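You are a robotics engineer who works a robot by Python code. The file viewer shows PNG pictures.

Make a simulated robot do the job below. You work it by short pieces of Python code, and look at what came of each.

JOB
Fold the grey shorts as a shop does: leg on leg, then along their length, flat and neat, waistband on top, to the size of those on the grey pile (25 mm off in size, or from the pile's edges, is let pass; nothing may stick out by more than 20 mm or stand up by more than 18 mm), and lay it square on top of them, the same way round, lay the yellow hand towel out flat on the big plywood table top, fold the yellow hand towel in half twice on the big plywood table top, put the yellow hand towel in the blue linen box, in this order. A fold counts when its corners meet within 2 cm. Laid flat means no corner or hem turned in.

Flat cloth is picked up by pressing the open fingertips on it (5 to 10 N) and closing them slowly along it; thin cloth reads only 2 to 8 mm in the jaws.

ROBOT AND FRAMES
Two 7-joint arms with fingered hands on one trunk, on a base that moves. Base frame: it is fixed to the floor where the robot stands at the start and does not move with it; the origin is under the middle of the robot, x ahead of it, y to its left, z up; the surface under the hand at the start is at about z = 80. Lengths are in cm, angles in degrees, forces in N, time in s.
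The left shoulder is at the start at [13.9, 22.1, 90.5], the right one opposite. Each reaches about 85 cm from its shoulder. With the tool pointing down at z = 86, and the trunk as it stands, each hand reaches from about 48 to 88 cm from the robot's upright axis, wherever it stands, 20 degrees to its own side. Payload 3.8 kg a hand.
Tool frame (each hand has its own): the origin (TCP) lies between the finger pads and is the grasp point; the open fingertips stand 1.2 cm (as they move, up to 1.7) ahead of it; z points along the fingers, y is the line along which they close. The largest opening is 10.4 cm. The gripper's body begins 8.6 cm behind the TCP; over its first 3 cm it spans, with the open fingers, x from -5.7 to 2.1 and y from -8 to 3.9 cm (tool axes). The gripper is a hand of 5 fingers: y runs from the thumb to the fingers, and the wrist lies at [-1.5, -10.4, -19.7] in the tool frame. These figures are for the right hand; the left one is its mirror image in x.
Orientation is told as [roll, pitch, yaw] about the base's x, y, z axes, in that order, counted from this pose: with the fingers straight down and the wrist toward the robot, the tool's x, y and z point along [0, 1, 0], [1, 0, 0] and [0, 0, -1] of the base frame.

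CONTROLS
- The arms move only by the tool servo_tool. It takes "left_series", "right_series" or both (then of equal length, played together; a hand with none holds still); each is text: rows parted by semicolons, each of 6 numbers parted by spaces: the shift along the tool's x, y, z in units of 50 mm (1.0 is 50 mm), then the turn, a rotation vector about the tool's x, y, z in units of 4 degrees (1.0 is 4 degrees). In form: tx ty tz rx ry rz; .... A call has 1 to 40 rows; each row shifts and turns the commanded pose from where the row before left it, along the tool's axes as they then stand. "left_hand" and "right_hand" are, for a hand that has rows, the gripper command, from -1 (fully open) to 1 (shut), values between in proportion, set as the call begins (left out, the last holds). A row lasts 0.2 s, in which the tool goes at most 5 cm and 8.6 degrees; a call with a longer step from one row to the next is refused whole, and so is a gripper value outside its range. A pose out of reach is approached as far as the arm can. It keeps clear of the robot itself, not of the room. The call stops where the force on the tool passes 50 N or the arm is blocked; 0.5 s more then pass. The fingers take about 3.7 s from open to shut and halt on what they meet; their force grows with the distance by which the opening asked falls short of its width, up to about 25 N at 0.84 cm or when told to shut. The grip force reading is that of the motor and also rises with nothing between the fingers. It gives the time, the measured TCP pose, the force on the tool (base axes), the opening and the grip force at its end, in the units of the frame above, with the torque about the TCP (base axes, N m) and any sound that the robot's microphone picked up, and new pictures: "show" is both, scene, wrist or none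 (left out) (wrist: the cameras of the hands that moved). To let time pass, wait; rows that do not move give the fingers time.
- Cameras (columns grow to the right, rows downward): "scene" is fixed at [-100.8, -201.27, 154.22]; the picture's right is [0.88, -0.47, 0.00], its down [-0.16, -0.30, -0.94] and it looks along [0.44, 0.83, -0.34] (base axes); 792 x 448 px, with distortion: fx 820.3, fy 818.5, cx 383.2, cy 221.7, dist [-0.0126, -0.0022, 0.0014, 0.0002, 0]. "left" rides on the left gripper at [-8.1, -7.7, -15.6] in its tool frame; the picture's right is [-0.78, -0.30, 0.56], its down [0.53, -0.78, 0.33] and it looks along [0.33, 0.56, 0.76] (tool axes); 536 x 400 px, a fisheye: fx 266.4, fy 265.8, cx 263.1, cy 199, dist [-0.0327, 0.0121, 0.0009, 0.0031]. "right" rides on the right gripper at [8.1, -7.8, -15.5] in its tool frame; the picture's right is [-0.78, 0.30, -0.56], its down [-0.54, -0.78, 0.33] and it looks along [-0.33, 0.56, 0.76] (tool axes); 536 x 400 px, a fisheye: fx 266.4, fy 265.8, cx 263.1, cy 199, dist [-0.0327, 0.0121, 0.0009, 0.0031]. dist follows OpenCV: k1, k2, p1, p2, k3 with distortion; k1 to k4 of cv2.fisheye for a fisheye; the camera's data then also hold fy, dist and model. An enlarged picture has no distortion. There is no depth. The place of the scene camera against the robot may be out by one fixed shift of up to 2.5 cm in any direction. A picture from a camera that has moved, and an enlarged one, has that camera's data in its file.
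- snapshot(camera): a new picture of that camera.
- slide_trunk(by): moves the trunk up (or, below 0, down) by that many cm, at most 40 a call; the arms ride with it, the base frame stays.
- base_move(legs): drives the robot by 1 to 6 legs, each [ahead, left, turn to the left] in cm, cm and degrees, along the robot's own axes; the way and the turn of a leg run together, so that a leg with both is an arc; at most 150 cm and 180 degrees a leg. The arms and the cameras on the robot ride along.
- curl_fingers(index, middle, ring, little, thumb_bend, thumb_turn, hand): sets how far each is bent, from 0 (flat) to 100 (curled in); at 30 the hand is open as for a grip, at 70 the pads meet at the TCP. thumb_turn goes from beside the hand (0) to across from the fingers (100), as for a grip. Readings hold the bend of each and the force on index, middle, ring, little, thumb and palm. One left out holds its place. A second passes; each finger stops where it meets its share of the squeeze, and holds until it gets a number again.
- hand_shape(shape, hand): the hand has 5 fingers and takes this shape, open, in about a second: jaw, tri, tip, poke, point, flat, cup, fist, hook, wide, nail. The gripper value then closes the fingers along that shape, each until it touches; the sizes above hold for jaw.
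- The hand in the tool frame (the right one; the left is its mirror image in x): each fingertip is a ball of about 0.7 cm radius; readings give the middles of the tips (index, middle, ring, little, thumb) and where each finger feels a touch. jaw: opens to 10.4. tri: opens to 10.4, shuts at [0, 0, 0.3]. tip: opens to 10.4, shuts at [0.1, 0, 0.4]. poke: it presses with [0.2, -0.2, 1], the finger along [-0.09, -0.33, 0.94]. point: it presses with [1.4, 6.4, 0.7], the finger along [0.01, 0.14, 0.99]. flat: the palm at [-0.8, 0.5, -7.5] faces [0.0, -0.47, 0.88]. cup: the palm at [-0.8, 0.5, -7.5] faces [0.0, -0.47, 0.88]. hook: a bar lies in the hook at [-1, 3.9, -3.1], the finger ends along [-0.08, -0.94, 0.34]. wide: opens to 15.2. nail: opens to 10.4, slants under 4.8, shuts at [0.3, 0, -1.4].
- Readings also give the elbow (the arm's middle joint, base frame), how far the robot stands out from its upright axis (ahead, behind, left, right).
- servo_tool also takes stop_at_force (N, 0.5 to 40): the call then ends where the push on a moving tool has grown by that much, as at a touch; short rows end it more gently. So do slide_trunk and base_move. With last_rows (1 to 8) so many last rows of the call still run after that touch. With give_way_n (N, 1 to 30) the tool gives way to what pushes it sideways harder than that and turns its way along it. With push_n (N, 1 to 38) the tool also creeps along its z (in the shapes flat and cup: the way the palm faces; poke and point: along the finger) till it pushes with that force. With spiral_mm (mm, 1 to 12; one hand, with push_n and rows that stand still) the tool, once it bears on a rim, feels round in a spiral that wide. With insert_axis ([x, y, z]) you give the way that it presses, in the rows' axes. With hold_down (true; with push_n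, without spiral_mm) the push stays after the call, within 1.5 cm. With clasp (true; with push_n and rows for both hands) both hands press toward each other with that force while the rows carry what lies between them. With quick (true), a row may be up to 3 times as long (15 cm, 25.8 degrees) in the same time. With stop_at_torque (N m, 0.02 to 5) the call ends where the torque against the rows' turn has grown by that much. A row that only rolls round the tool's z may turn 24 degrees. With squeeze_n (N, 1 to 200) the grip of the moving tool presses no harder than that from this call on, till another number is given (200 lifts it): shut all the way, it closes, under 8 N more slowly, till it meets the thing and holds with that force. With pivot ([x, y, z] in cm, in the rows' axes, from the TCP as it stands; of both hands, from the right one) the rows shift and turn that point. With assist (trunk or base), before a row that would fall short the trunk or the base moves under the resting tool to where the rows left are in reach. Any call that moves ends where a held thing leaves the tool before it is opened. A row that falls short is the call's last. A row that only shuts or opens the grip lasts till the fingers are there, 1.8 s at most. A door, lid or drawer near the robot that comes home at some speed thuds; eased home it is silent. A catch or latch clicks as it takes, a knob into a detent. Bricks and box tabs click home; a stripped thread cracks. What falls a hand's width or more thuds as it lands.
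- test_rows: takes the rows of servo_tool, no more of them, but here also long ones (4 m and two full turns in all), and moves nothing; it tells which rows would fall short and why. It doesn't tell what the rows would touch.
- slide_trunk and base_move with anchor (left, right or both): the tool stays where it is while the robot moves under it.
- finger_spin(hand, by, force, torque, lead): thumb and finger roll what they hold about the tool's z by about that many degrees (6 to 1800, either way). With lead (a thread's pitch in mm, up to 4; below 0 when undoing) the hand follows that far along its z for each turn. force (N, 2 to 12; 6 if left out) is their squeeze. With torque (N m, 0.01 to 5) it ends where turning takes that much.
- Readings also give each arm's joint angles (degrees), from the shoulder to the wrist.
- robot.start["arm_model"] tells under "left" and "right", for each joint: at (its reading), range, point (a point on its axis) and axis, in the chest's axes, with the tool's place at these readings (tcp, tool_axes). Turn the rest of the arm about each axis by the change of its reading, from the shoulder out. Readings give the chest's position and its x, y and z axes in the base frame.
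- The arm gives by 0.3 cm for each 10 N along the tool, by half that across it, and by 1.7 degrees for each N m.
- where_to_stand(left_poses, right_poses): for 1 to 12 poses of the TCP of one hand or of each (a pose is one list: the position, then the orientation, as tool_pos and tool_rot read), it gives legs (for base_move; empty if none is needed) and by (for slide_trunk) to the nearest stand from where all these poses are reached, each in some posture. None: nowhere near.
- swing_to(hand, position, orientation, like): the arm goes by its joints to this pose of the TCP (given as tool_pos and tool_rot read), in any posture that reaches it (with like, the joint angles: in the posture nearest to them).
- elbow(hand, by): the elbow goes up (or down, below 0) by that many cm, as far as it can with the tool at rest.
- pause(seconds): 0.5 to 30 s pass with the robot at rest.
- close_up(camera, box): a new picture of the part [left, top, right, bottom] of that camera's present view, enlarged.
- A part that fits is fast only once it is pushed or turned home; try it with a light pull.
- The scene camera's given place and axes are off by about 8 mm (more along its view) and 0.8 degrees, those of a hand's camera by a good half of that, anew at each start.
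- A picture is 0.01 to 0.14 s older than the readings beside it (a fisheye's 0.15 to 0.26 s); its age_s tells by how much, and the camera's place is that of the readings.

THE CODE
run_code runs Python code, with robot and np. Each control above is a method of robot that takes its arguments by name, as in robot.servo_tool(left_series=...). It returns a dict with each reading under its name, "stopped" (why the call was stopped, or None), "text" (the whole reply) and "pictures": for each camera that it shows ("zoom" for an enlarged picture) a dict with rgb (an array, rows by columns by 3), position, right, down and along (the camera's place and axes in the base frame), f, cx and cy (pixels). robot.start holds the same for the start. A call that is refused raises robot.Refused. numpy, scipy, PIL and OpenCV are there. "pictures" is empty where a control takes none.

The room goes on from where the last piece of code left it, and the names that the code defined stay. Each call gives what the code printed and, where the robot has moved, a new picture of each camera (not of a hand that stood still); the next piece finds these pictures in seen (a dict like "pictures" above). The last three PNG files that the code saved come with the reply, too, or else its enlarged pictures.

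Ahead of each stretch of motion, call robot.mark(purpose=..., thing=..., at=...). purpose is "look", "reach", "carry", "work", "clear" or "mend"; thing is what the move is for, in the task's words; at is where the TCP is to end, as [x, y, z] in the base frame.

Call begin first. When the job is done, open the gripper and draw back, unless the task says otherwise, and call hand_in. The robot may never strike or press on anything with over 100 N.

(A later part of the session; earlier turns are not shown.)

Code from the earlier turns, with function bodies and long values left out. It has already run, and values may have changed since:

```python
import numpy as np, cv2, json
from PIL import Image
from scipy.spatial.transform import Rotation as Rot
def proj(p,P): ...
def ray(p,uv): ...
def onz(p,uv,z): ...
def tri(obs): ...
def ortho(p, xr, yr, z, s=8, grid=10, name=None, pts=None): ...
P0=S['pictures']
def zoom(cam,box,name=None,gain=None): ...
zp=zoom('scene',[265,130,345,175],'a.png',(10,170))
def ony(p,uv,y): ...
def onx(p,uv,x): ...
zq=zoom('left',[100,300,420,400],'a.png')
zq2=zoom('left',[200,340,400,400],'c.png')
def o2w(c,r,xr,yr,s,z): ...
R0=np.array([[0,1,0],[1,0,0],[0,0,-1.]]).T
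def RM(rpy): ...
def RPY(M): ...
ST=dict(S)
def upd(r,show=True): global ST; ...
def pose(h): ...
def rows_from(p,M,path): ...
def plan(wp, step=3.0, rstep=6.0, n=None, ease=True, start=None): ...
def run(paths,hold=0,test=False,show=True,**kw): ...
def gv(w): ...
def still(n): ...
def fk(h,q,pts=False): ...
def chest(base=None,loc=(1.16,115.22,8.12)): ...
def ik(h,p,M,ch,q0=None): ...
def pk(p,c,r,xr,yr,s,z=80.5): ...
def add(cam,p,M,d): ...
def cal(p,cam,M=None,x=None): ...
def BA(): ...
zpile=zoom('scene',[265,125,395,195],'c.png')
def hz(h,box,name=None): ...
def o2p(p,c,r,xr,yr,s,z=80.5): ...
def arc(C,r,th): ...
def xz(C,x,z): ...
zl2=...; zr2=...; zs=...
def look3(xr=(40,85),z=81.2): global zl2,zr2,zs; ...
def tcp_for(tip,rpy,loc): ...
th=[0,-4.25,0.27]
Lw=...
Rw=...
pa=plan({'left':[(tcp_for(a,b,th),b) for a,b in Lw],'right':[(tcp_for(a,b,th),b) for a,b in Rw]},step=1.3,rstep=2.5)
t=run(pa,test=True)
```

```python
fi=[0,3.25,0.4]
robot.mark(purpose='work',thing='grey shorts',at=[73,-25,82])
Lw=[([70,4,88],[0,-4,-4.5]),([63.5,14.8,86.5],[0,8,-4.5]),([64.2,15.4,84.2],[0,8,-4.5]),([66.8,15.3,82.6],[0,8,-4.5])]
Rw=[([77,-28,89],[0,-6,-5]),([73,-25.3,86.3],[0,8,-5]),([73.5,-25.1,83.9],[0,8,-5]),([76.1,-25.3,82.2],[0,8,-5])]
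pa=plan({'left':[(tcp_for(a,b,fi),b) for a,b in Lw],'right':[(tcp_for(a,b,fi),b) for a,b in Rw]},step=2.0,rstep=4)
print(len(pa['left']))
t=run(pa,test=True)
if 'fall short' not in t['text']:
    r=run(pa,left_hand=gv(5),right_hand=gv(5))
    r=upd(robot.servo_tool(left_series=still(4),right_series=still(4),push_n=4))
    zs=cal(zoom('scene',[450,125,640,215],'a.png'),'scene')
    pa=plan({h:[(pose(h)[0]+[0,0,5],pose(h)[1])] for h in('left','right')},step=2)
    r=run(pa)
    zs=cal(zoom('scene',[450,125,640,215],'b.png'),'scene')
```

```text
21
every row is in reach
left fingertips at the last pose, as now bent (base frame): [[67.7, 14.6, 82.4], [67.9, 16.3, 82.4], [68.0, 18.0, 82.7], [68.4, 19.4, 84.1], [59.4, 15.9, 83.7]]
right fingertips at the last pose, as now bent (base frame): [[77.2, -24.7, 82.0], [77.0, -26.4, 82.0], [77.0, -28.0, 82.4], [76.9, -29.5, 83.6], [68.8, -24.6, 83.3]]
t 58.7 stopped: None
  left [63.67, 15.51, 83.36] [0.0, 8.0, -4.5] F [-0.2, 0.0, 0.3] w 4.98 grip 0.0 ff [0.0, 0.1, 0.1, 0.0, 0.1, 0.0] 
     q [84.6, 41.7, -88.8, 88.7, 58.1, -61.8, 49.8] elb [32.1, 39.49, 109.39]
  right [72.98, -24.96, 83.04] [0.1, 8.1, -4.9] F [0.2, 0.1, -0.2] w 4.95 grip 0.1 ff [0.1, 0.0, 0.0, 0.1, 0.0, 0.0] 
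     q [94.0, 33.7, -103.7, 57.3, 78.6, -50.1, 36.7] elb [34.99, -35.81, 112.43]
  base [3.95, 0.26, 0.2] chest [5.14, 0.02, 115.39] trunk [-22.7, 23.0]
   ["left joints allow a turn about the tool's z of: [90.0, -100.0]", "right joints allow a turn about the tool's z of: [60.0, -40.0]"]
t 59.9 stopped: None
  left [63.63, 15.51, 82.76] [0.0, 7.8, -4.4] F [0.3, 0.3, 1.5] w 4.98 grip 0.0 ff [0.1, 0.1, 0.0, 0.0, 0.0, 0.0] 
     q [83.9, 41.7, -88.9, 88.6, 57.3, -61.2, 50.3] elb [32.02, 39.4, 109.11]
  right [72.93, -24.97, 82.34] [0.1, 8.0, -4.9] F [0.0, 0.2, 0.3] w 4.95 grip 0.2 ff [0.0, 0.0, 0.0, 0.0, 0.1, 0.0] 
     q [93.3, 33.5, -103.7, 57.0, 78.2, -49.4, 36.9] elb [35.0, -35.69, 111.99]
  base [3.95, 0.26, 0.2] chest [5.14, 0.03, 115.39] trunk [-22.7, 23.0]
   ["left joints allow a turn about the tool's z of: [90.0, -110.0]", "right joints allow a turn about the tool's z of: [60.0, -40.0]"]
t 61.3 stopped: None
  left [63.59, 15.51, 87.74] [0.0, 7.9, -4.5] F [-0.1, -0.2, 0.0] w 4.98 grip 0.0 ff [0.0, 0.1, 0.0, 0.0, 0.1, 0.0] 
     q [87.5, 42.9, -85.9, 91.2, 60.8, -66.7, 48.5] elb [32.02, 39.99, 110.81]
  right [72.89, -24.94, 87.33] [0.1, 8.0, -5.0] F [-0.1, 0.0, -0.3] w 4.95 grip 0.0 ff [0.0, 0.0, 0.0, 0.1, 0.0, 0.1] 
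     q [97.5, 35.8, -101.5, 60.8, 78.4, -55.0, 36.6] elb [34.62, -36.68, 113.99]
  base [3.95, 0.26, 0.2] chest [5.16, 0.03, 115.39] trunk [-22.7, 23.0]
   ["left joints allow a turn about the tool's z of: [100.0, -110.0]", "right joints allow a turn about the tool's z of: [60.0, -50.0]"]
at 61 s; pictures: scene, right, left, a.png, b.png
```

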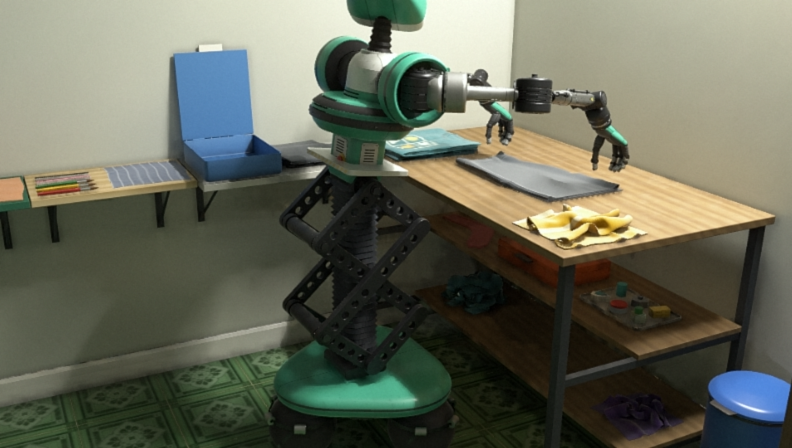

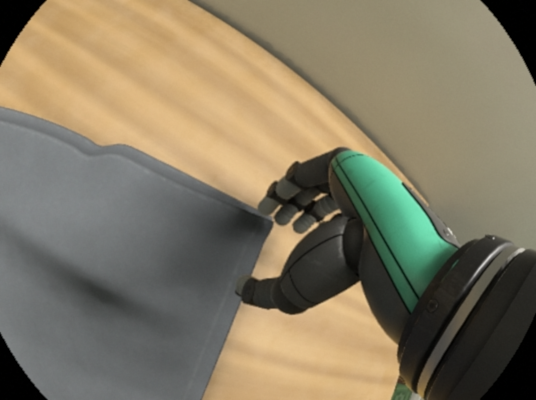

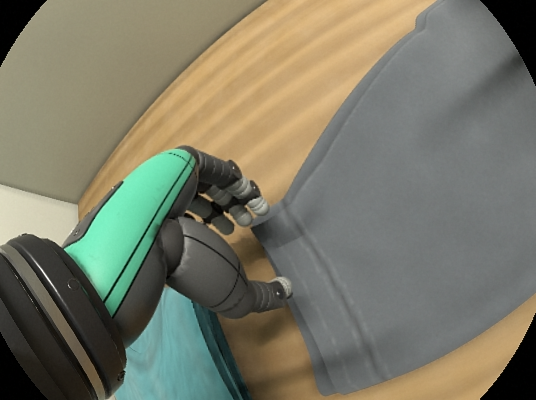

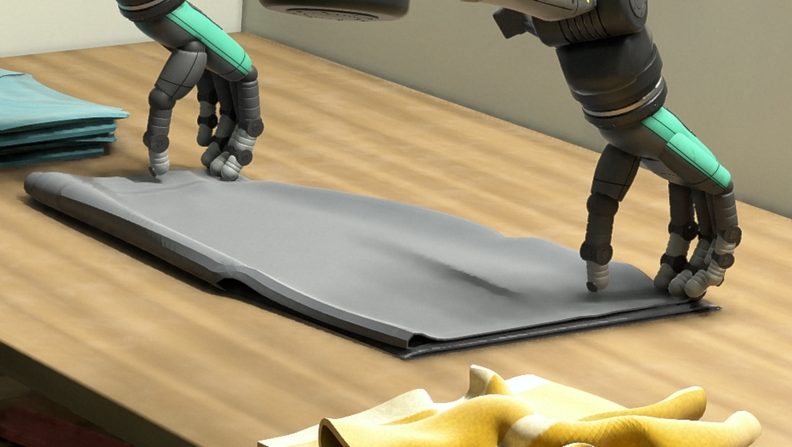

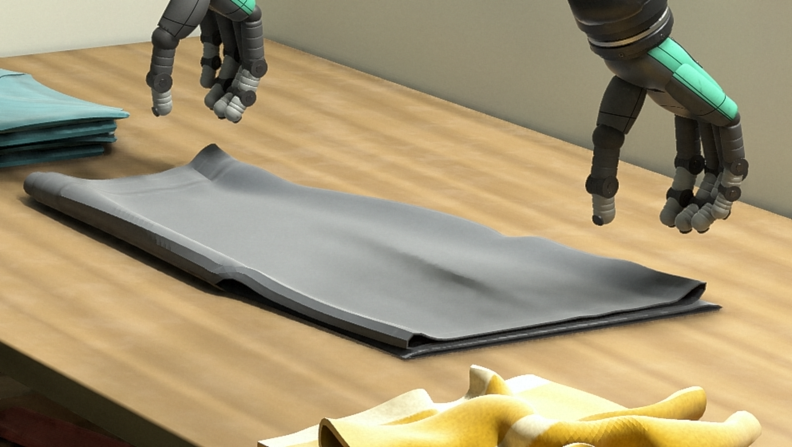

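```python
zl2=hz('left',[215,0,536,400]); ortho(zl2,(40,85),(-32,26),81.3,14,name='a.png',grid=5)
zr2=hz('right',[0,60,300,400]); ortho(zr2,(40,85),(-38,20),81.2,14,name='b.png',grid=5)
zpa=cal(zp,'scene'); zpb=cal(zpile,'scene')
zq_=cal(zq,'left'); zq2_=cal(zq2,'left')
print('shelf corner',tri([(zq2_,(311,309)),(zpb,(722,243))]))
print('top front right',tri([(zq2_,(262,427)),(zpb,(627,188))]))
print('top hem corner',tri([(zq2_,(41,423)),(zpb,(487,116))]))
print('low hem corner',tri([(zq2_,(52,387)),(zpb,(530,123))]))
for z in(82,83,84):
    print(z,'front left',onz(zpa,(258,320),z),'waist outer',onz(zpa,(465,98),z),'far edge',onz(zpa,(60,150),z),'left',onz(zpa,(162,260),z),'fr',onz(zpb,(627,185),z))
print('wf',tri([(zs,(215,144)),(cal(seen['left'],'left'),(252,227))]))
```

```text
shelf corner (array([28.77, 31.39, 80.19]), [0.34, 0.34])
top front right (array([24.84, 35.89, 82.9 ]), [0.02, 0.01])
top hem corner (array([26.59, 56.61, 82.07]), [0.2, 0.2])
low hem corner (array([28.52, 54.97, 81.88]), [0.09, 0.09])
82 front left [-1.01 41.13 82.  ] waist outer [17.8  66.31 82.  ] far edge [ 1.63 65.71 82.  ] left [-0.91 49.79 82.  ] fr [26.72 39.45 82.  ]
83 front left [-2.4  37.74 83.  ] waist outer [16.14 62.57 83.  ] far edge [ 0.2  61.97 83.  ] left [-2.31 46.27 83.  ] fr [24.94 36.08 83.  ]
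84 front left [-3.79 34.35 84.  ] waist outer [14.49 58.82 84.  ] far edge [-1.23 58.24 84.  ] left [-3.7  42.76 84.  ] fr [23.16 32.71 84.  ]
wf (array([67.26, 17.66, 83.3 ]), [0.13, 0.13])
at 61 s; pictures: a.png, b.png
```

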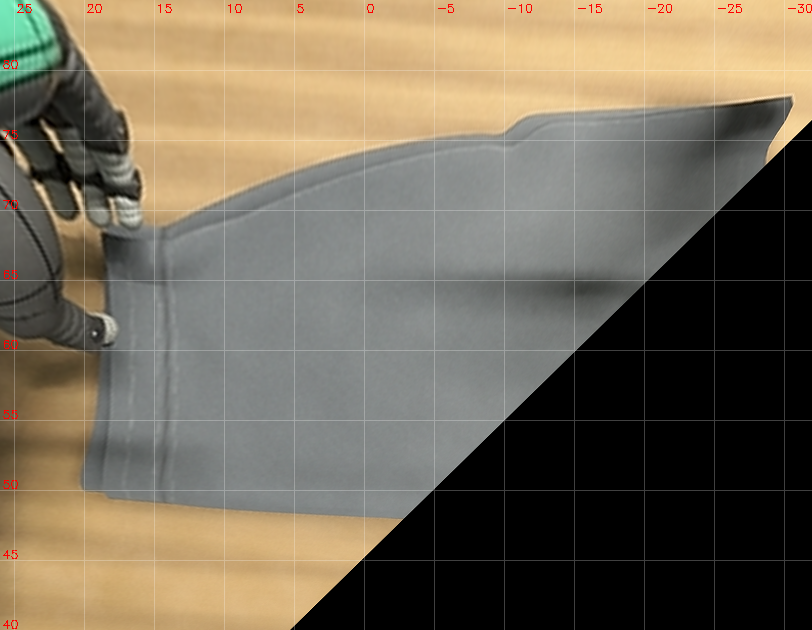

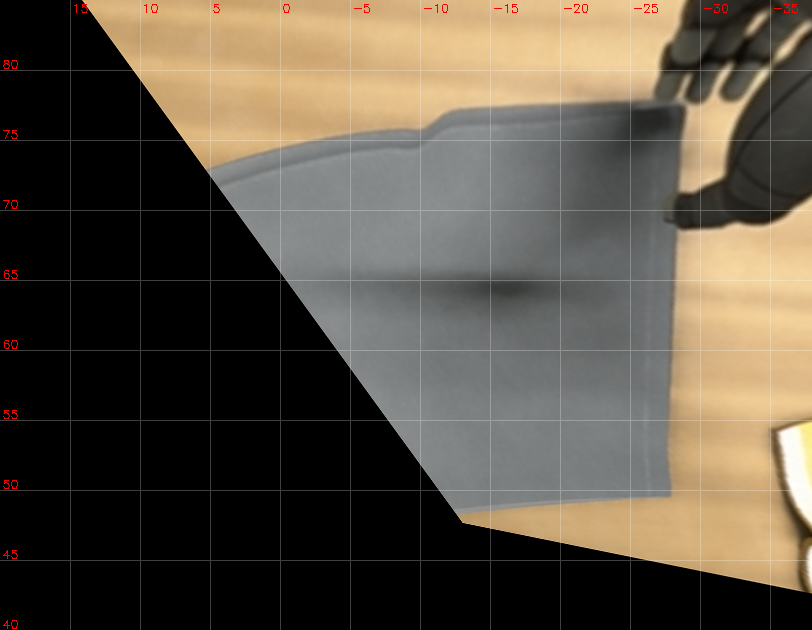

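```python
zw=cal(zoom('scene',[270,120,450,260],'a.png'),'scene')
def YR(yaw,roll=0,pitch=0):
    # yaw about z, then pitch and roll about the hand's own level axes
    return Rot.from_euler('z',yaw,degrees=True).as_matrix()@Rot.from_euler('y',pitch,degrees=True).as_matrix()@Rot.from_euler('x',roll,degrees=True).as_matrix()@R0
ML=YR(86.5-7,-6); MR=YR(86.5+7,6)
print(ML[:,2],MR[:,2],RPY(ML),RPY(MR))
PL=np.array([51.2,-4.65,81.8]); PR=np.array([71.3,-6.0,81.8])
print('cams',PL+ML@[-8.1,-7.7,-15.6],PR+MR@[8.1,-7.8,-15.5])
print(robot.where_to_stand(left_poses=[list(PL)+list(RPY(ML))],right_poses=[list(PR)+list(RPY(MR))])['text'])
for b in([3,-20,20],[3,-25,30],[3,-30,30],[3,-30,40],[3,-35,40],[3,-35,50],[3,-25,45],[6,-30,35],[6,-35,45]):
    ch=chest(b); print(b,' L',ik('left',PL,ML,ch)[:2],' R',ik('right',PR,MR,ch)[:2])
```

```text
[ 0.1  -0.02 -0.99] [-0.1  -0.01 -0.99] [-6.   0.  79.5] [ 6.   0.  93.5]
cams [ 56.11 -13.39  98.16] [ 65.35 -14.18  98.06]
legs: [[15.0, 0.0, 0.0]]
by: -10.0
[3, -20, 20]  L (array([  86.,    5.,  -99.,   83.,   51., -104.,  141.]), 0.0)  R (array([ 86.,   5., -92.,  11., 129., -68., -76.]), 2.78)
[3, -25, 30]  L (array([  83.,   -0.,  -96.,   76.,   44., -101.,  130.]), 0.0)  R (array([ 85.,  11., -79.,  11., 117., -69., -73.]), 1.28)
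[3, -30, 30]  L (array([ 83.,   7., -94.,  79.,  43., -98., 126.]), 0.0)  R (array([ 86.,   8., -92.,  11., 129., -64., -70.]), 3.02)
[3, -30, 40]  L (array([ 81.,  -8., -93.,  67.,  39., -95., 118.]), 0.0)  R (array([ 83.,  18., -63.,  11., 103., -69., -70.]), 0.09)
[3, -35, 40]  L (array([ 81.,  -2., -92.,  68.,  38., -92., 114.]), 0.0)  R (array([ 85.,  15., -85.,  11., 124., -63., -68.]), 2.0)
[3, -35, 50]  L (array([ 80., -17., -91.,  53.,  36., -87., 107.]), 0.0)  R (array([ 77.,  35., -64.,  31., 105., -65., -59.]), 0.0)
[3, -25, 45]  L (array([ 78., -21., -93.,  58.,  36., -95., 117.]), 0.0)  R (array([ 72.,  48., -66.,  50., 108., -64., -57.]), 0.0)
[6, -30, 35]  L (array([ 83.,   4., -95.,  83.,  42., -99., 126.]), 0.0)  R (array([ 80.,  20., -67.,  28., 102., -66., -60.]), 0.0)
[6, -35, 45]  L (array([ 81.,  -3., -92.,  72.,  37., -93., 115.]), 0.0)  R (array([ 77.,  32., -67.,  39., 103., -62., -53.]), 0.0)
at 61 s; pictures: scene, a.png
```

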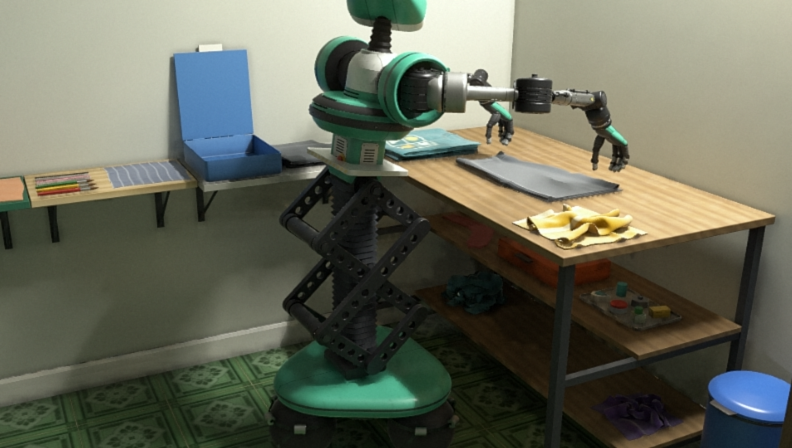

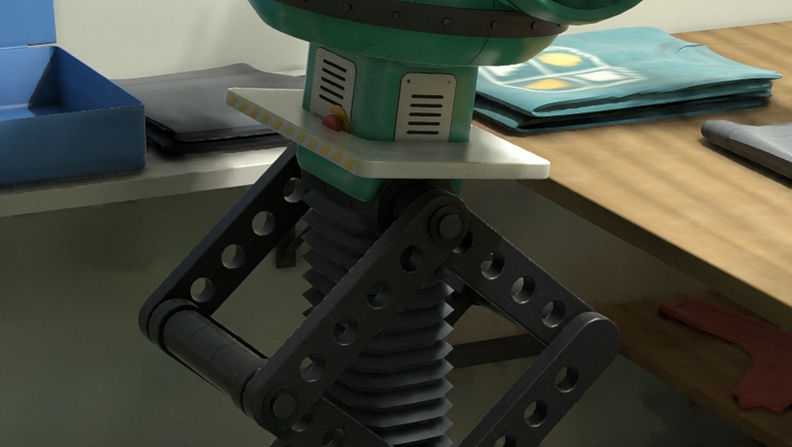

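```python
for w in(12,14,16,18,20):
    print(w,ony(zw,(228,92),0.26+w),ony(zw,(362,166),0.26-w),ony(zw,(549,168),0.26-w))
print('scissor',ony(zw,(620,342),-9),ony(zw,(245,405),-9),ony(zw,(140,320),9), ony(zw,(455,225),-9))
zbase=cal(zoom('scene',[250,300,500,448],'a.png'),'scene')
print(ST['stands out'])
for z in (83,83.5,84): print(z,onz(cal(zw,'scene',x=np.zeros(6)),(243,64),z))
```

```text
12 [-7.65 12.26 93.91] [ -5.96 -11.74  92.78] [ 12.4  -11.74  90.2 ]
14 [-6.78 14.26 93.35] [ -6.96 -13.74  93.42] [ 11.21 -13.74  90.87]
16 [-5.91 16.26 92.8 ] [ -7.95 -15.74  94.06] [ 10.02 -15.74  91.53]
18 [-5.04 18.26 92.24] [ -8.95 -17.74  94.7 ] [  8.83 -17.74  92.2 ]
20 [-4.17 20.26 91.68] [ -9.95 -19.74  95.34] [  7.64 -19.74  92.87]
scissor [22.06 -9.   71.45] [-15.97  -9.    72.  ] [-18.29   9.    74.53] [ 4.52 -9.   85.32]
[76.0, 35.0, 47.0, 44.0]
83 [15.99 62.24 83.  ]
83.5 [15.17 60.37 83.5 ]
84 [14.34 58.5  84.  ]
at 61 s; pictures: a.png
```

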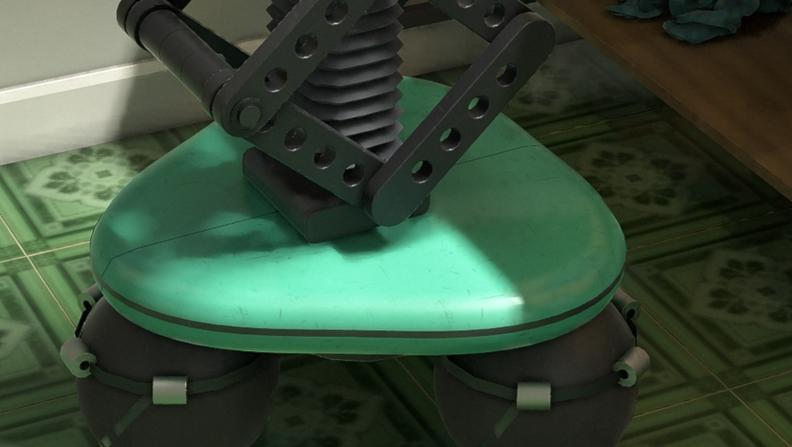

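```python
t=zoom('right',[0,20,300,400]); q=dict(P0['right']); q={k:q[k] for k in('position','right','down','along')}; q.update(f=t['f'],cx=t['cx'],cy=t['cy'])
print(t['f'],t['cx'],t['cy'],'check table corner',onz(q,(286,452),80.2))
for uv in((190,528),(222,503),(316,445),(318,490),(348,515),(347,458)): print(uv,onz(q,uv,1))
```

```text
124.9 267.8 267.8 check table corner [ 26.3  -63.23  80.2 ]
(190, 528) [-37.83 -83.56   1.  ]
(222, 503) [-31.09 -99.21   1.  ]
(316, 445) [  -4.41 -185.34    1.  ]
(318, 490) [ -29.08 -191.22    1.  ]
(348, 515) [ -43.35 -236.12    1.  ]
(347, 458) [ -10.94 -237.67    1.  ]
at 61 s; pictures: 105_zoom.png
```

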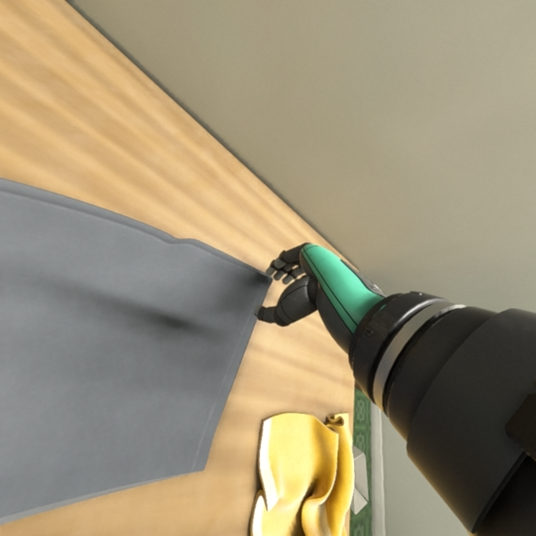

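```python
def Rz(a): return Rot.from_euler('z',a,degrees=True).as_matrix()
def rebase(p,M,b_to,b_now=None):
    # the pose to take now so that, after the base has gone to b_to, the tool is at (p,M)
    b=ST['robot x, y, heading'] if b_now is None else b_now
    A=Rz(b[2]-b_to[2]); return A@(np.array(p,float)-[b_to[0],b_to[1],0])+[b[0],b[1],0],A@M
def leg_to(b_to,b=None):
    b=ST['robot x, y, heading'] if b is None else b
    D=(Rz(-b[2])@np.array([b_to[0]-b[0],b_to[1]-b[1],0.]))[:2]; t=np.radians(b_to[2]-b[2])
    if abs(t)>1e-3:
        V=np.array([[np.sin(t),-(1-np.cos(t))],[1-np.cos(t),np.sin(t)]])/t; D=np.linalg.solve(V,D)
    return [round(float(D[0]),1),round(float(D[1]),1),round(float(np.degrees(t)),1)]
B1=[4,-31,46]
print(leg_to(B1))
tl=rebase(PL+[0,0,7],ML,B1); tr=rebase(PR+[0,0,7],MR,B1); print(tl[0],tr[0])
pa=plan({'left':[tl,(tl[0]-[0,0,7],tl[1])],'right':[tr,(tr[0]-[0,0,7],tr[1])]},step=3.2,rstep=6)
t=run(pa,test=True)
```

```text
[-12.5, -29.6, 45.8]
[ 55.75 -15.21  88.8 ] [ 68.79 -30.56  88.8 ]
every row is in reach
left fingertips at the last pose, as now bent (base frame): [[58.7, -14.0, 81.6], [57.8, -12.6, 81.4], [56.9, -11.1, 81.5], [56.2, -9.6, 82.6], [53.0, -17.1, 81.6]]
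right fingertips at the last pose, as now bent (base frame): [[70.5, -27.8, 81.4], [71.7, -28.9, 81.3], [73.0, -30.0, 81.5], [74.3, -31.0, 82.5], [66.6, -33.0, 81.5]]
at 61 s; pictures: scene
```

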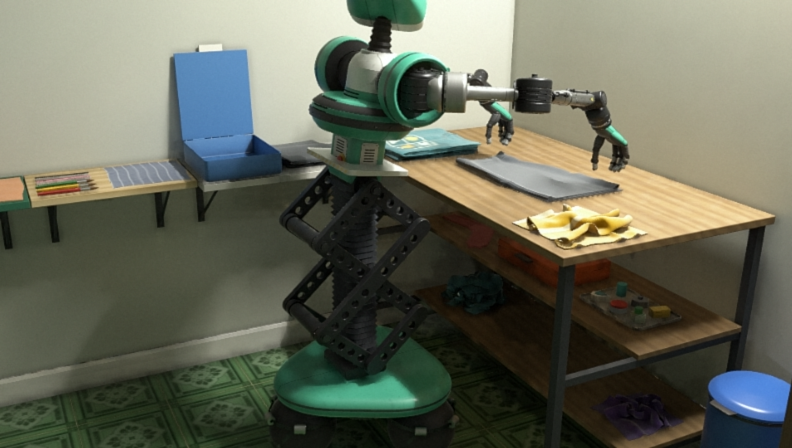

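```python
robot.mark(purpose='reach',thing='grey shorts',at=[71.3,-6,81.8])
pa=plan({'left':[tl],'right':[tr]},step=3.2,rstep=6)
r=run(pa,left_hand=gv(6),right_hand=gv(6))
r=upd(robot.base_move(legs=[leg_to(B1)]))
zl2=hz('left',[150,20,536,400]); ortho(zl2,(40,85),(-32,26),81.3,14,name='a.png',grid=5,pts=[PL,PR])
zr2=hz('right',[0,20,386,400]); ortho(zr2,(40,85),(-32,26),81.3,14,name='b.png',grid=5,pts=[PL,PR])
```

```text
t 64.2 stopped: None
  left [55.7, -15.16, 88.84] [-5.9, 0.1, 33.8] F [-0.2, 0.1, 0.2] w 5.88 grip 0.1 ff [0.0, 0.1, 0.0, 0.1, 0.0, 0.1] 
     q [86.1, -11.0, -88.3, 69.3, 41.6, -99.3, 112.9] elb [36.51, 13.81, 109.21]
  right [68.72, -30.59, 88.77] [5.8, -0.2, 47.6] F [0.0, 0.2, -0.2] w 5.97 grip 0.1 ff [0.0, 0.0, 0.0, 0.1, 0.0, 0.1] 
     q [86.9, 45.6, -81.4, 51.1, 115.1, -63.2, -49.1] elb [31.41, -40.8, 110.99]
  base [3.95, 0.26, 0.2] chest [5.12, 0.02, 115.45] trunk [-22.7, 23.0]
   ["left joints allow a turn about the tool's z of: [170.0, -20.0]", "right joints allow a turn about the tool's z of: [150.0, -20.0]"]
t 67.0 stopped: None
  left [50.87, -4.41, 88.86] [-6.0, 0.2, 79.8] F [-0.2, 0.1, 0.1] w 5.88 grip 0.1 ff [0.1, 0.1, 0.0, 0.1, 0.0, 0.0] 
     q [86.1, -11.0, -88.3, 69.4, 41.6, -99.2, 112.9] elb [16.7, 1.79, 109.19]
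  right [71.0, -5.71, 88.81] [5.8, -0.1, 93.6] F [0.1, 0.0, 0.0] w 5.97 grip 0.1 ff [0.0, 0.0, 0.0, 0.0, 0.1, 0.0] 
     q [87.0, 45.6, -81.5, 51.1, 115.1, -63.2, -49.0] elb [52.48, -39.81, 111.09]
  base [4.27, -31.43, 46.3] chest [4.8, -30.28, 115.44] trunk [-22.7, 22.9]
at 67 s; pictures: scene, right, left, a.png, b.png
```

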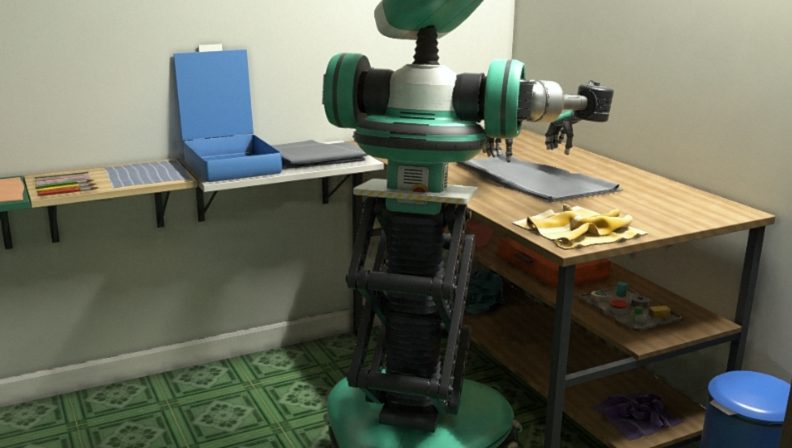

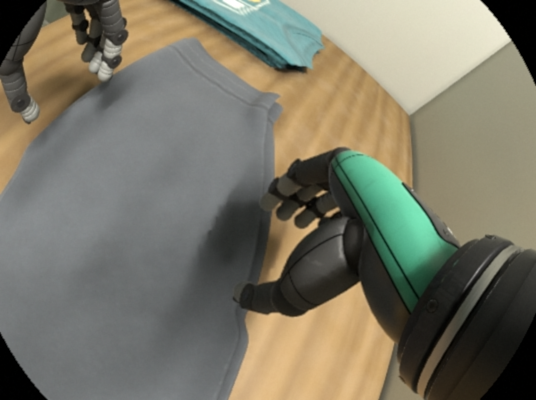

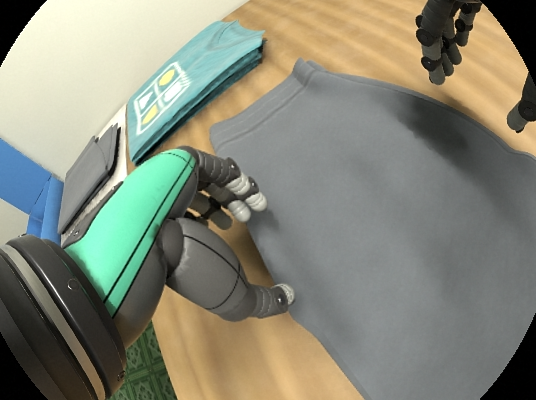

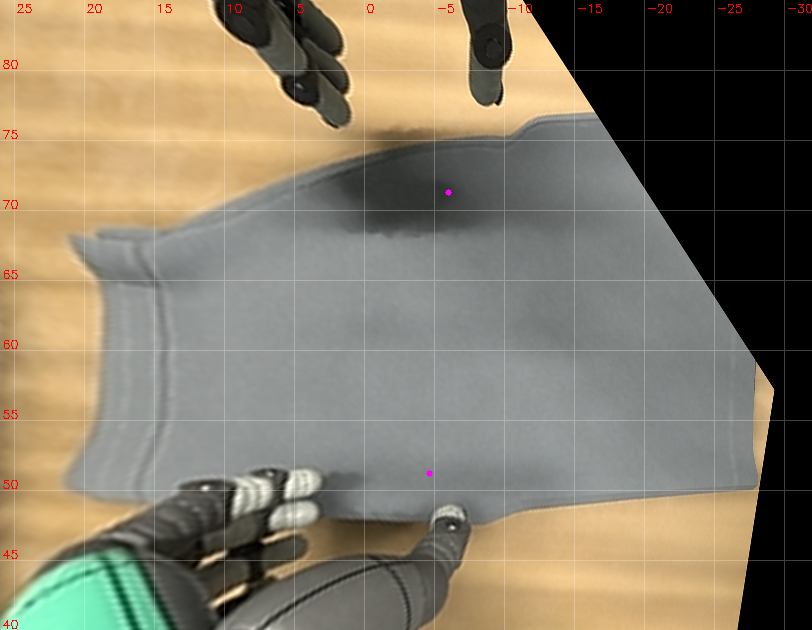

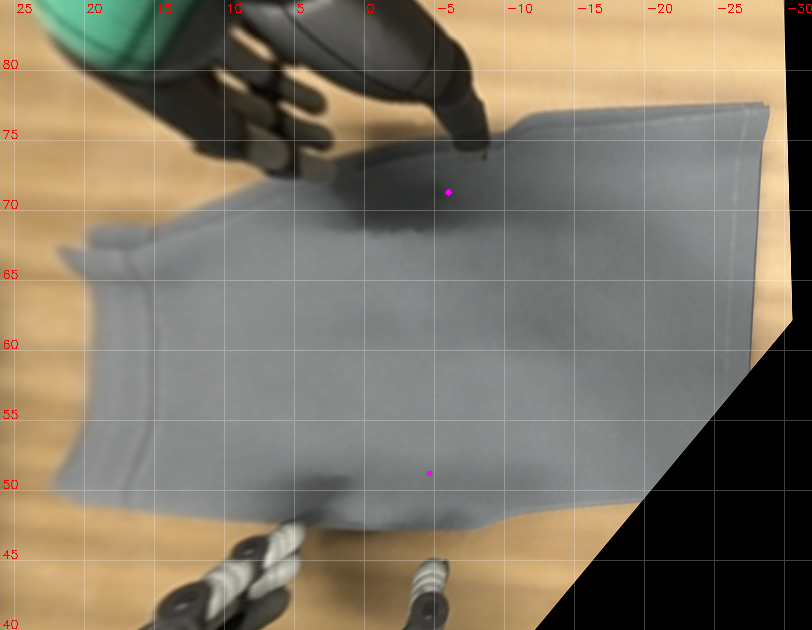

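```python
zpL=hz('left',[55,115,135,245],'a.png')
zpS=cal(zoom('scene',[265,125,385,185],'b.png'),'scene')
ortho(zpS,(-10,35),(28,70),83,16,name='c.png',grid=5)
```

```text
at 67 s; pictures: a.png, b.png, c.png
```

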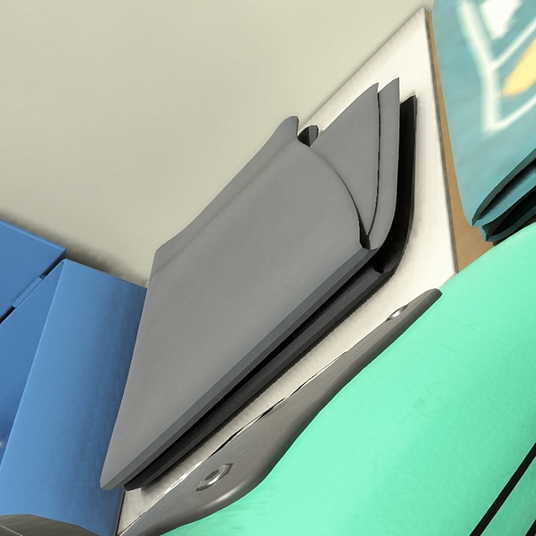

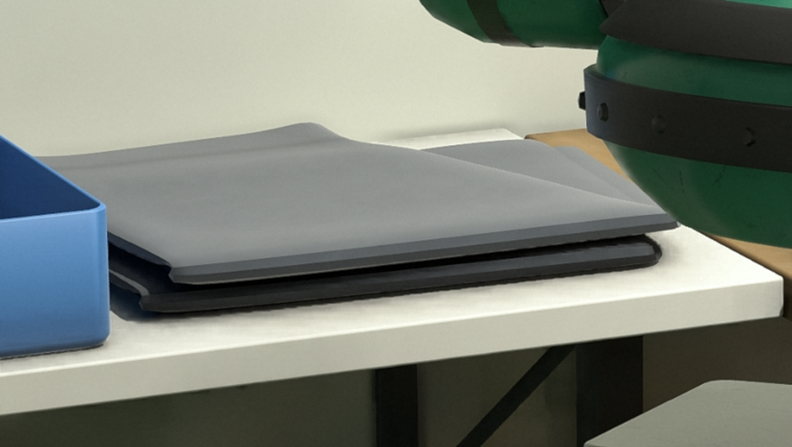

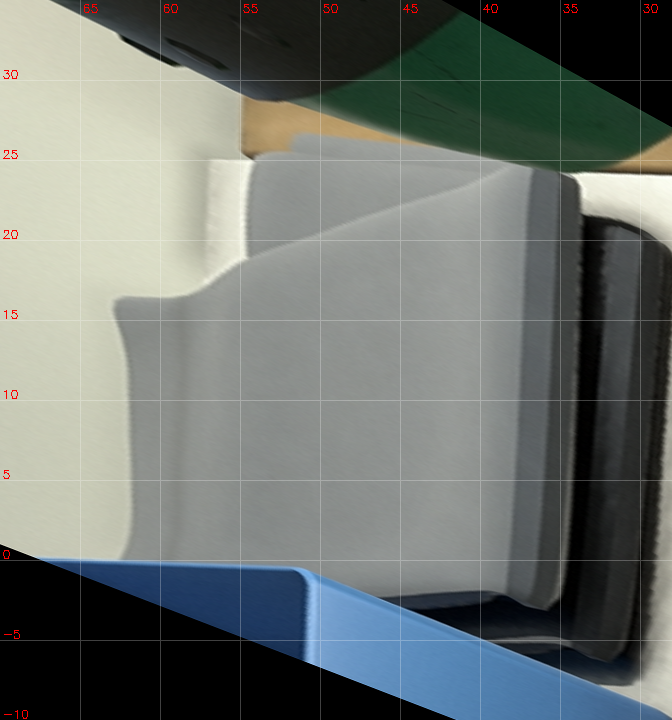

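```python
PILE={}
for k,a,b in(('waist outer',(296,116),(313,123)),('front left',(101,487),(170,274)),('front right',(371,249),(678,222)),('hem top',(377,83),(534,140)),('hem low',(399,78),(574,148)),('shelf back right',(424,8),(525,137))):
    X,e=tri([(zpL,a),(zpS,b)]); PILE[k]=X; print(k,X,e)
print('waist inner',onz(zpL,(156,250),83.2),'waist mid',onz(zpL,(235,175),83.1))
print('low item front right',onz(zpL,(382,272),81.3),'low hem',onz(zpL,(415,97),80.8),'low left',onz(zpL,(126,489),81.2),onz(zpS,(141,303),81.2))
```

```text
waist outer [17.07 64.1  82.18] [0.38, 0.38]
front left [-2.27 38.21 82.56] [0.17, 0.17]
front right [25.26 36.69 82.29] [0.15, 0.15]
hem top [26.81 56.49 82.01] [0.19, 0.19]
hem low [28.65 55.29 81.62] [0.2, 0.2]
shelf back right [30.96 66.18 79.93] [0.16, 0.16]
waist inner [ 1.44 60.61 83.2 ] waist mid [11.62 60.13 83.1 ]
low item front right [24.97 35.27 81.3 ] low hem [29.28 52.33 80.8 ] low left [-1.82 38.05 81.2 ] [-3.56 39.03 81.2 ]
at 67 s; pictures: none, as the robot has not moved
```

```python
PL=np.array([51.4,-4.7,82.4]); PR=np.array([71.0,-5.8,82.0])
pa=plan({'left':[(PL,ML)],'right':[(PR,MR)]},step=2.0)
r=run(pa)
r=upd(robot.servo_tool(left_series=still(6),right_series=still(6),push_n=7))
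r=upd(robot.servo_tool(left_series=still(6),right_series=still(6),left_hand=1,right_hand=1,push_n=7))
print(r['left_fingertips'],r['right_fingertips'])
def grips(name='a.png',bl=[200,150,360,330],br=[176,150,336,330]):
    a=zoom('left',bl); b=zoom('right',br); Image.fromarray(np.hstack([a['rgb'],b['rgb']])).save(name)
grips(); zs=cal(zoom('scene',[460,130,640,215],'b.png'),'scene')
```

```text
t 68.9 stopped: None
  left [51.44, -4.76, 82.41] [-5.9, 0.1, 79.7] F [0.4, 0.2, 1.3] w 5.88 grip 0.0 ff [0.0, 0.0, 0.0, 0.1, 0.0, 0.1] 
     q [79.9, -13.5, -92.2, 62.8, 37.1, -93.1, 114.0] elb [16.79, 0.1, 106.2]
  right [71.01, -5.79, 81.92] [5.9, -0.2, 93.5] F [0.0, 0.0, 0.3] w 6.0 grip 0.2 ff [0.1, 0.0, 0.1, 0.1, 0.0, 0.1] 
     q [79.6, 41.5, -79.1, 44.4, 115.7, -59.2, -55.6] elb [51.7, -38.2, 108.0]
  base [4.26, -31.42, 46.2] chest [4.89, -30.36, 115.43] trunk [-22.7, 22.9]
   ["left joints allow a turn about the tool's z of: [90.0, -20.0]", "right joints allow a turn about the tool's z of: [140.0, -10.0]"]
t 70.6 stopped: None
  left [51.49, -4.81, 82.07] [-5.8, -0.6, 79.3] F [1.1, -0.2, 6.4] w 5.91 grip 0.0 ff [0.0, 0.0, 0.0, 0.0, 0.0, 0.1] 
     q [79.5, -14.0, -92.8, 62.1, 36.4, -92.6, 113.8] elb [16.9, -0.19, 106.11]
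  right [71.0, -5.75, 81.54] [5.7, -0.5, 93.3] F [1.5, 0.1, 6.8] w 5.97 grip 0.1 ff [0.1, 0.0, 0.0, 0.0, 0.1, 0.0] 
     q [78.9, 41.3, -78.6, 44.0, 115.8, -58.6, -56.2] elb [51.6, -38.19, 107.69]
  base [4.27, -31.42, 46.2] chest [4.78, -30.43, 115.47] trunk [-22.7, 22.9]
   ["left joints allow a turn about the tool's z of: [90.0, -20.0]", "right joints allow a turn about the tool's z of: [140.0, -10.0]"]
t 74.8 stopped: None
  left [51.5, -4.85, 82.11] [-6.1, -0.3, 79.4] F [1.5, 0.2, 6.6] w 0.0 grip 25.1 ff [0.0, 0.1, 0.0, 0.0, 0.0, 0.0] 
     q [79.5, -13.8, -92.5, 62.2, 36.5, -92.5, 113.8] elb [16.8, -0.12, 106.0]
  right [70.91, -5.8, 81.59] [5.9, -0.2, 93.4] F [-0.8, -1.1, 7.2] w 0.12 grip 25.1 ff [0.0, 0.1, 0.0, 0.0, 0.1, 0.1] 
     q [79.1, 41.1, -78.7, 43.8, 115.6, -59.0, -55.9] elb [51.59, -38.09, 107.71]
  base [4.27, -31.42, 46.2] chest [4.75, -30.43, 115.46] trunk [-22.7, 22.9]
   ["left joints allow a turn about the tool's z of: [90.0, -10.0]", "right joints allow a turn about the tool's z of: [140.0, -10.0]"]
[[-0.73, 0.31, 0.34], [1.14, 0.4, 0.21], [2.87, 0.17, 0.09], [4.34, 0.13, -1.19], [-0.12, -1.3, 0.35]] [[0.7, 0.43, 0.53], [-1.07, 0.72, 0.35], [-2.84, 0.08, 0.01], [-4.38, 0.11, -1.23], [0.13, -1.49, 0.26]]
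at 75 s; pictures: scene, right, left, a.png, b.png
```

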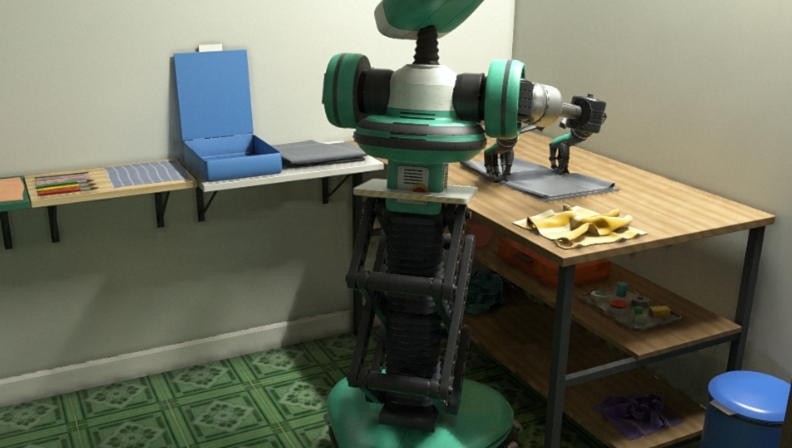

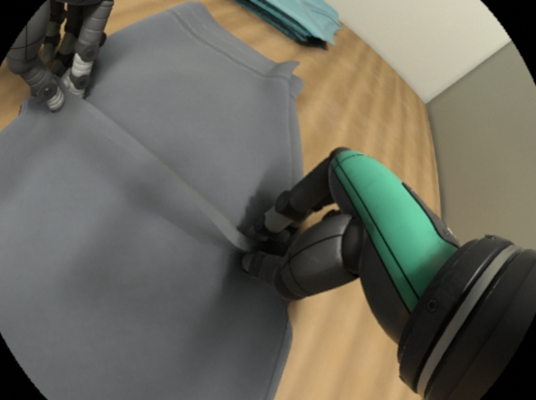

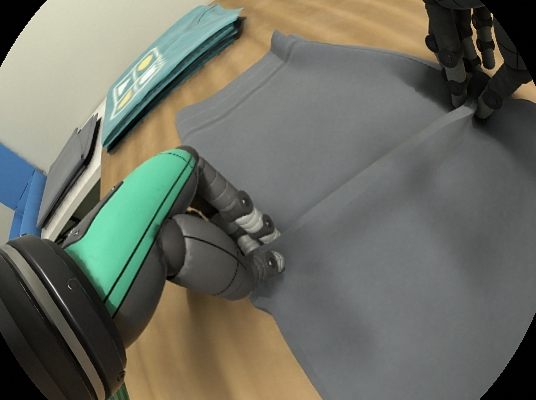

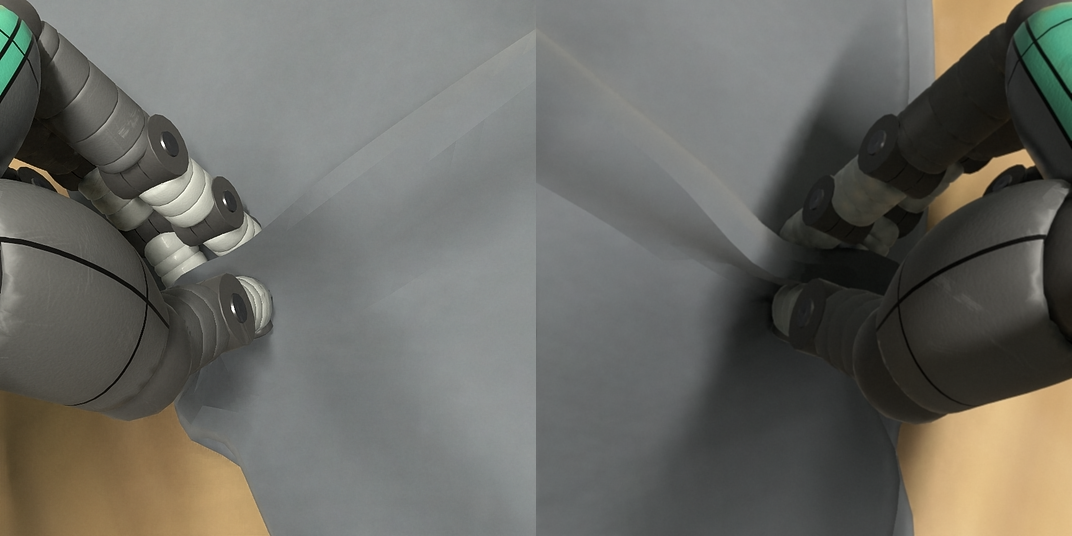

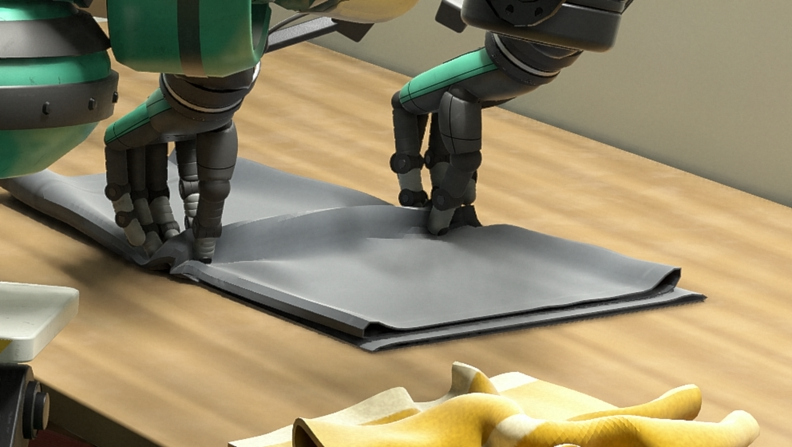

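```python
print(onz(zs,(707,297),80.55),onz(zs,(368,348),80.5))
robot.mark(purpose='work',thing='grey shorts',at=[71,-6,110])
pa=plan({'left':[([51.4,-4.8,89],ML)],'right':[([71.0,-5.8,88.6],MR)]},step=1.5)
r=run(pa,hold=1)
grips(); zs=cal(zoom('scene',[460,120,640,215],'b.png'),'scene')
```

```text
[ 78.17 -28.07  80.55] [ 49.87 -26.17  80.5 ]
t 76.6 stopped: None
  left [51.47, -4.76, 88.57] [-5.8, 0.3, 79.4] F [1.2, 0.0, -0.7] w 0.0 grip 24.8 ff [0.1, 0.0, 0.0, 0.0, 0.1, 0.0] 
     q [84.3, -12.4, -86.5, 67.2, 38.9, -99.3, 110.9] elb [17.0, 1.1, 108.5]
  right [71.06, -5.8, 88.14] [6.0, -0.1, 93.4] F [-1.2, -0.1, -0.8] w 0.06 grip 24.8 ff [0.0, 0.0, 0.1, 0.0, 0.0, 0.0] 
     q [84.5, 45.1, -77.4, 50.7, 112.2, -63.9, -48.8] elb [52.41, -39.7, 110.29]
  base [4.26, -31.42, 46.2] chest [4.9, -30.37, 115.43] trunk [-22.7, 22.9]
   ["left joints allow a turn about the tool's z of: [160.0, -20.0]", "right joints allow a turn about the tool's z of: [140.0, -10.0]"]
at 77 s; pictures: scene, right, left, a.png, b.png
```

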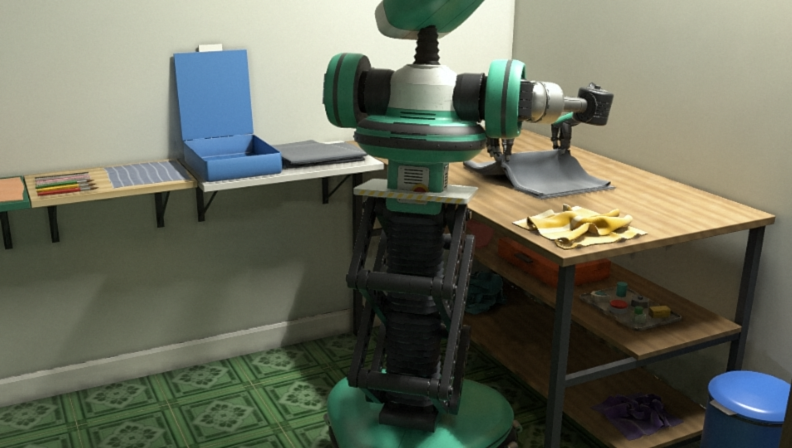

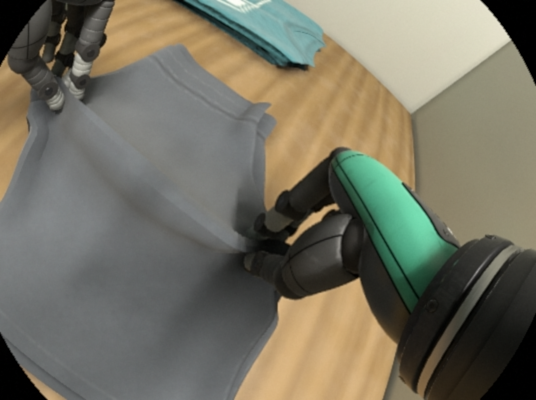

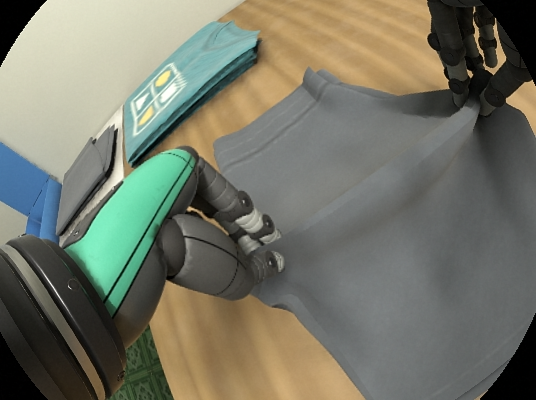

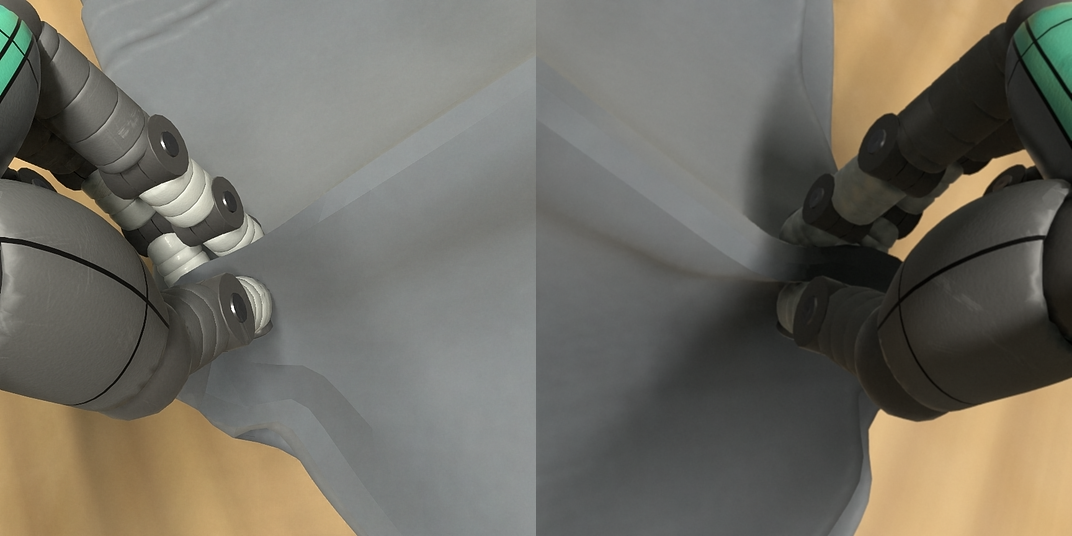

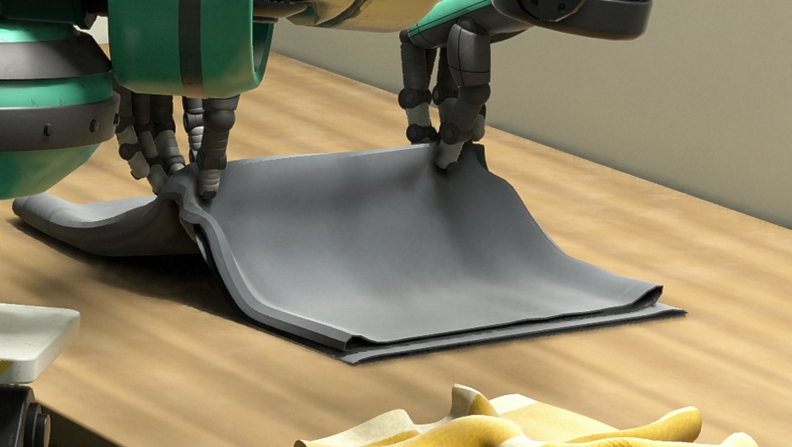

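```python
print(onz(zs,(687,312),80.55),onz(zs,(352,363),80.5))
pa=plan({'left':[([51.2,-5.3,110],ML)],'right':[([70.6,-6.4,109.6],MR)]},step=2.0)
t=run(pa,test=True)
if 'fall short' not in t['text']:
    r=run(pa,hold=2)
    grips(); zs=cal(zoom('scene',[440,70,640,215],'b.png'),'scene')
```

```text
[ 78.13 -26.17  80.55] [ 49.91 -24.46  80.5 ]
every row is in reach
left fingertips at the last pose, as now bent (base frame): [[51.9, -5.1, 109.7], [50.1, -4.8, 109.7], [48.4, -4.7, 109.7], [46.8, -4.3, 110.8], [51.0, -6.6, 109.8]]
right fingertips at the last pose, as now bent (base frame): [[69.8, -6.0, 109.2], [71.5, -5.6, 109.2], [73.4, -6.0, 109.3], [75.0, -5.9, 110.3], [70.7, -7.7, 109.3]]
t 80.9 stopped: None
  left [51.18, -5.23, 110.06] [-6.0, 0.0, 79.7] F [0.1, -0.1, -1.2] w 0.0 grip 24.5 ff [0.0, 0.1, 0.0, 0.1, 0.0, 0.0] 
     q [118.9, -13.8, -88.2, 62.4, 72.1, -103.1, 106.5] elb [16.58, -0.41, 124.91]
  right [70.65, -6.33, 109.53] [6.2, 0.4, 93.5] F [-0.4, 0.1, -1.3] w 0.03 grip 25.1 ff [0.1, 0.0, 0.0, 0.0, 0.0, 0.0] 
     q [107.1, 42.5, -77.6, 46.2, 110.5, -84.1, -38.8] elb [52.21, -38.3, 119.3]
  base [4.26, -31.42, 46.3] chest [4.91, -30.37, 115.47] trunk [-22.7, 22.9]
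   ["left joints allow a turn about the tool's z of: [160.0, -20.0]", "right joints allow a turn about the tool's z of: [140.0, -10.0]"]
at 81 s; pictures: scene, right, left, a.png, b.png
```

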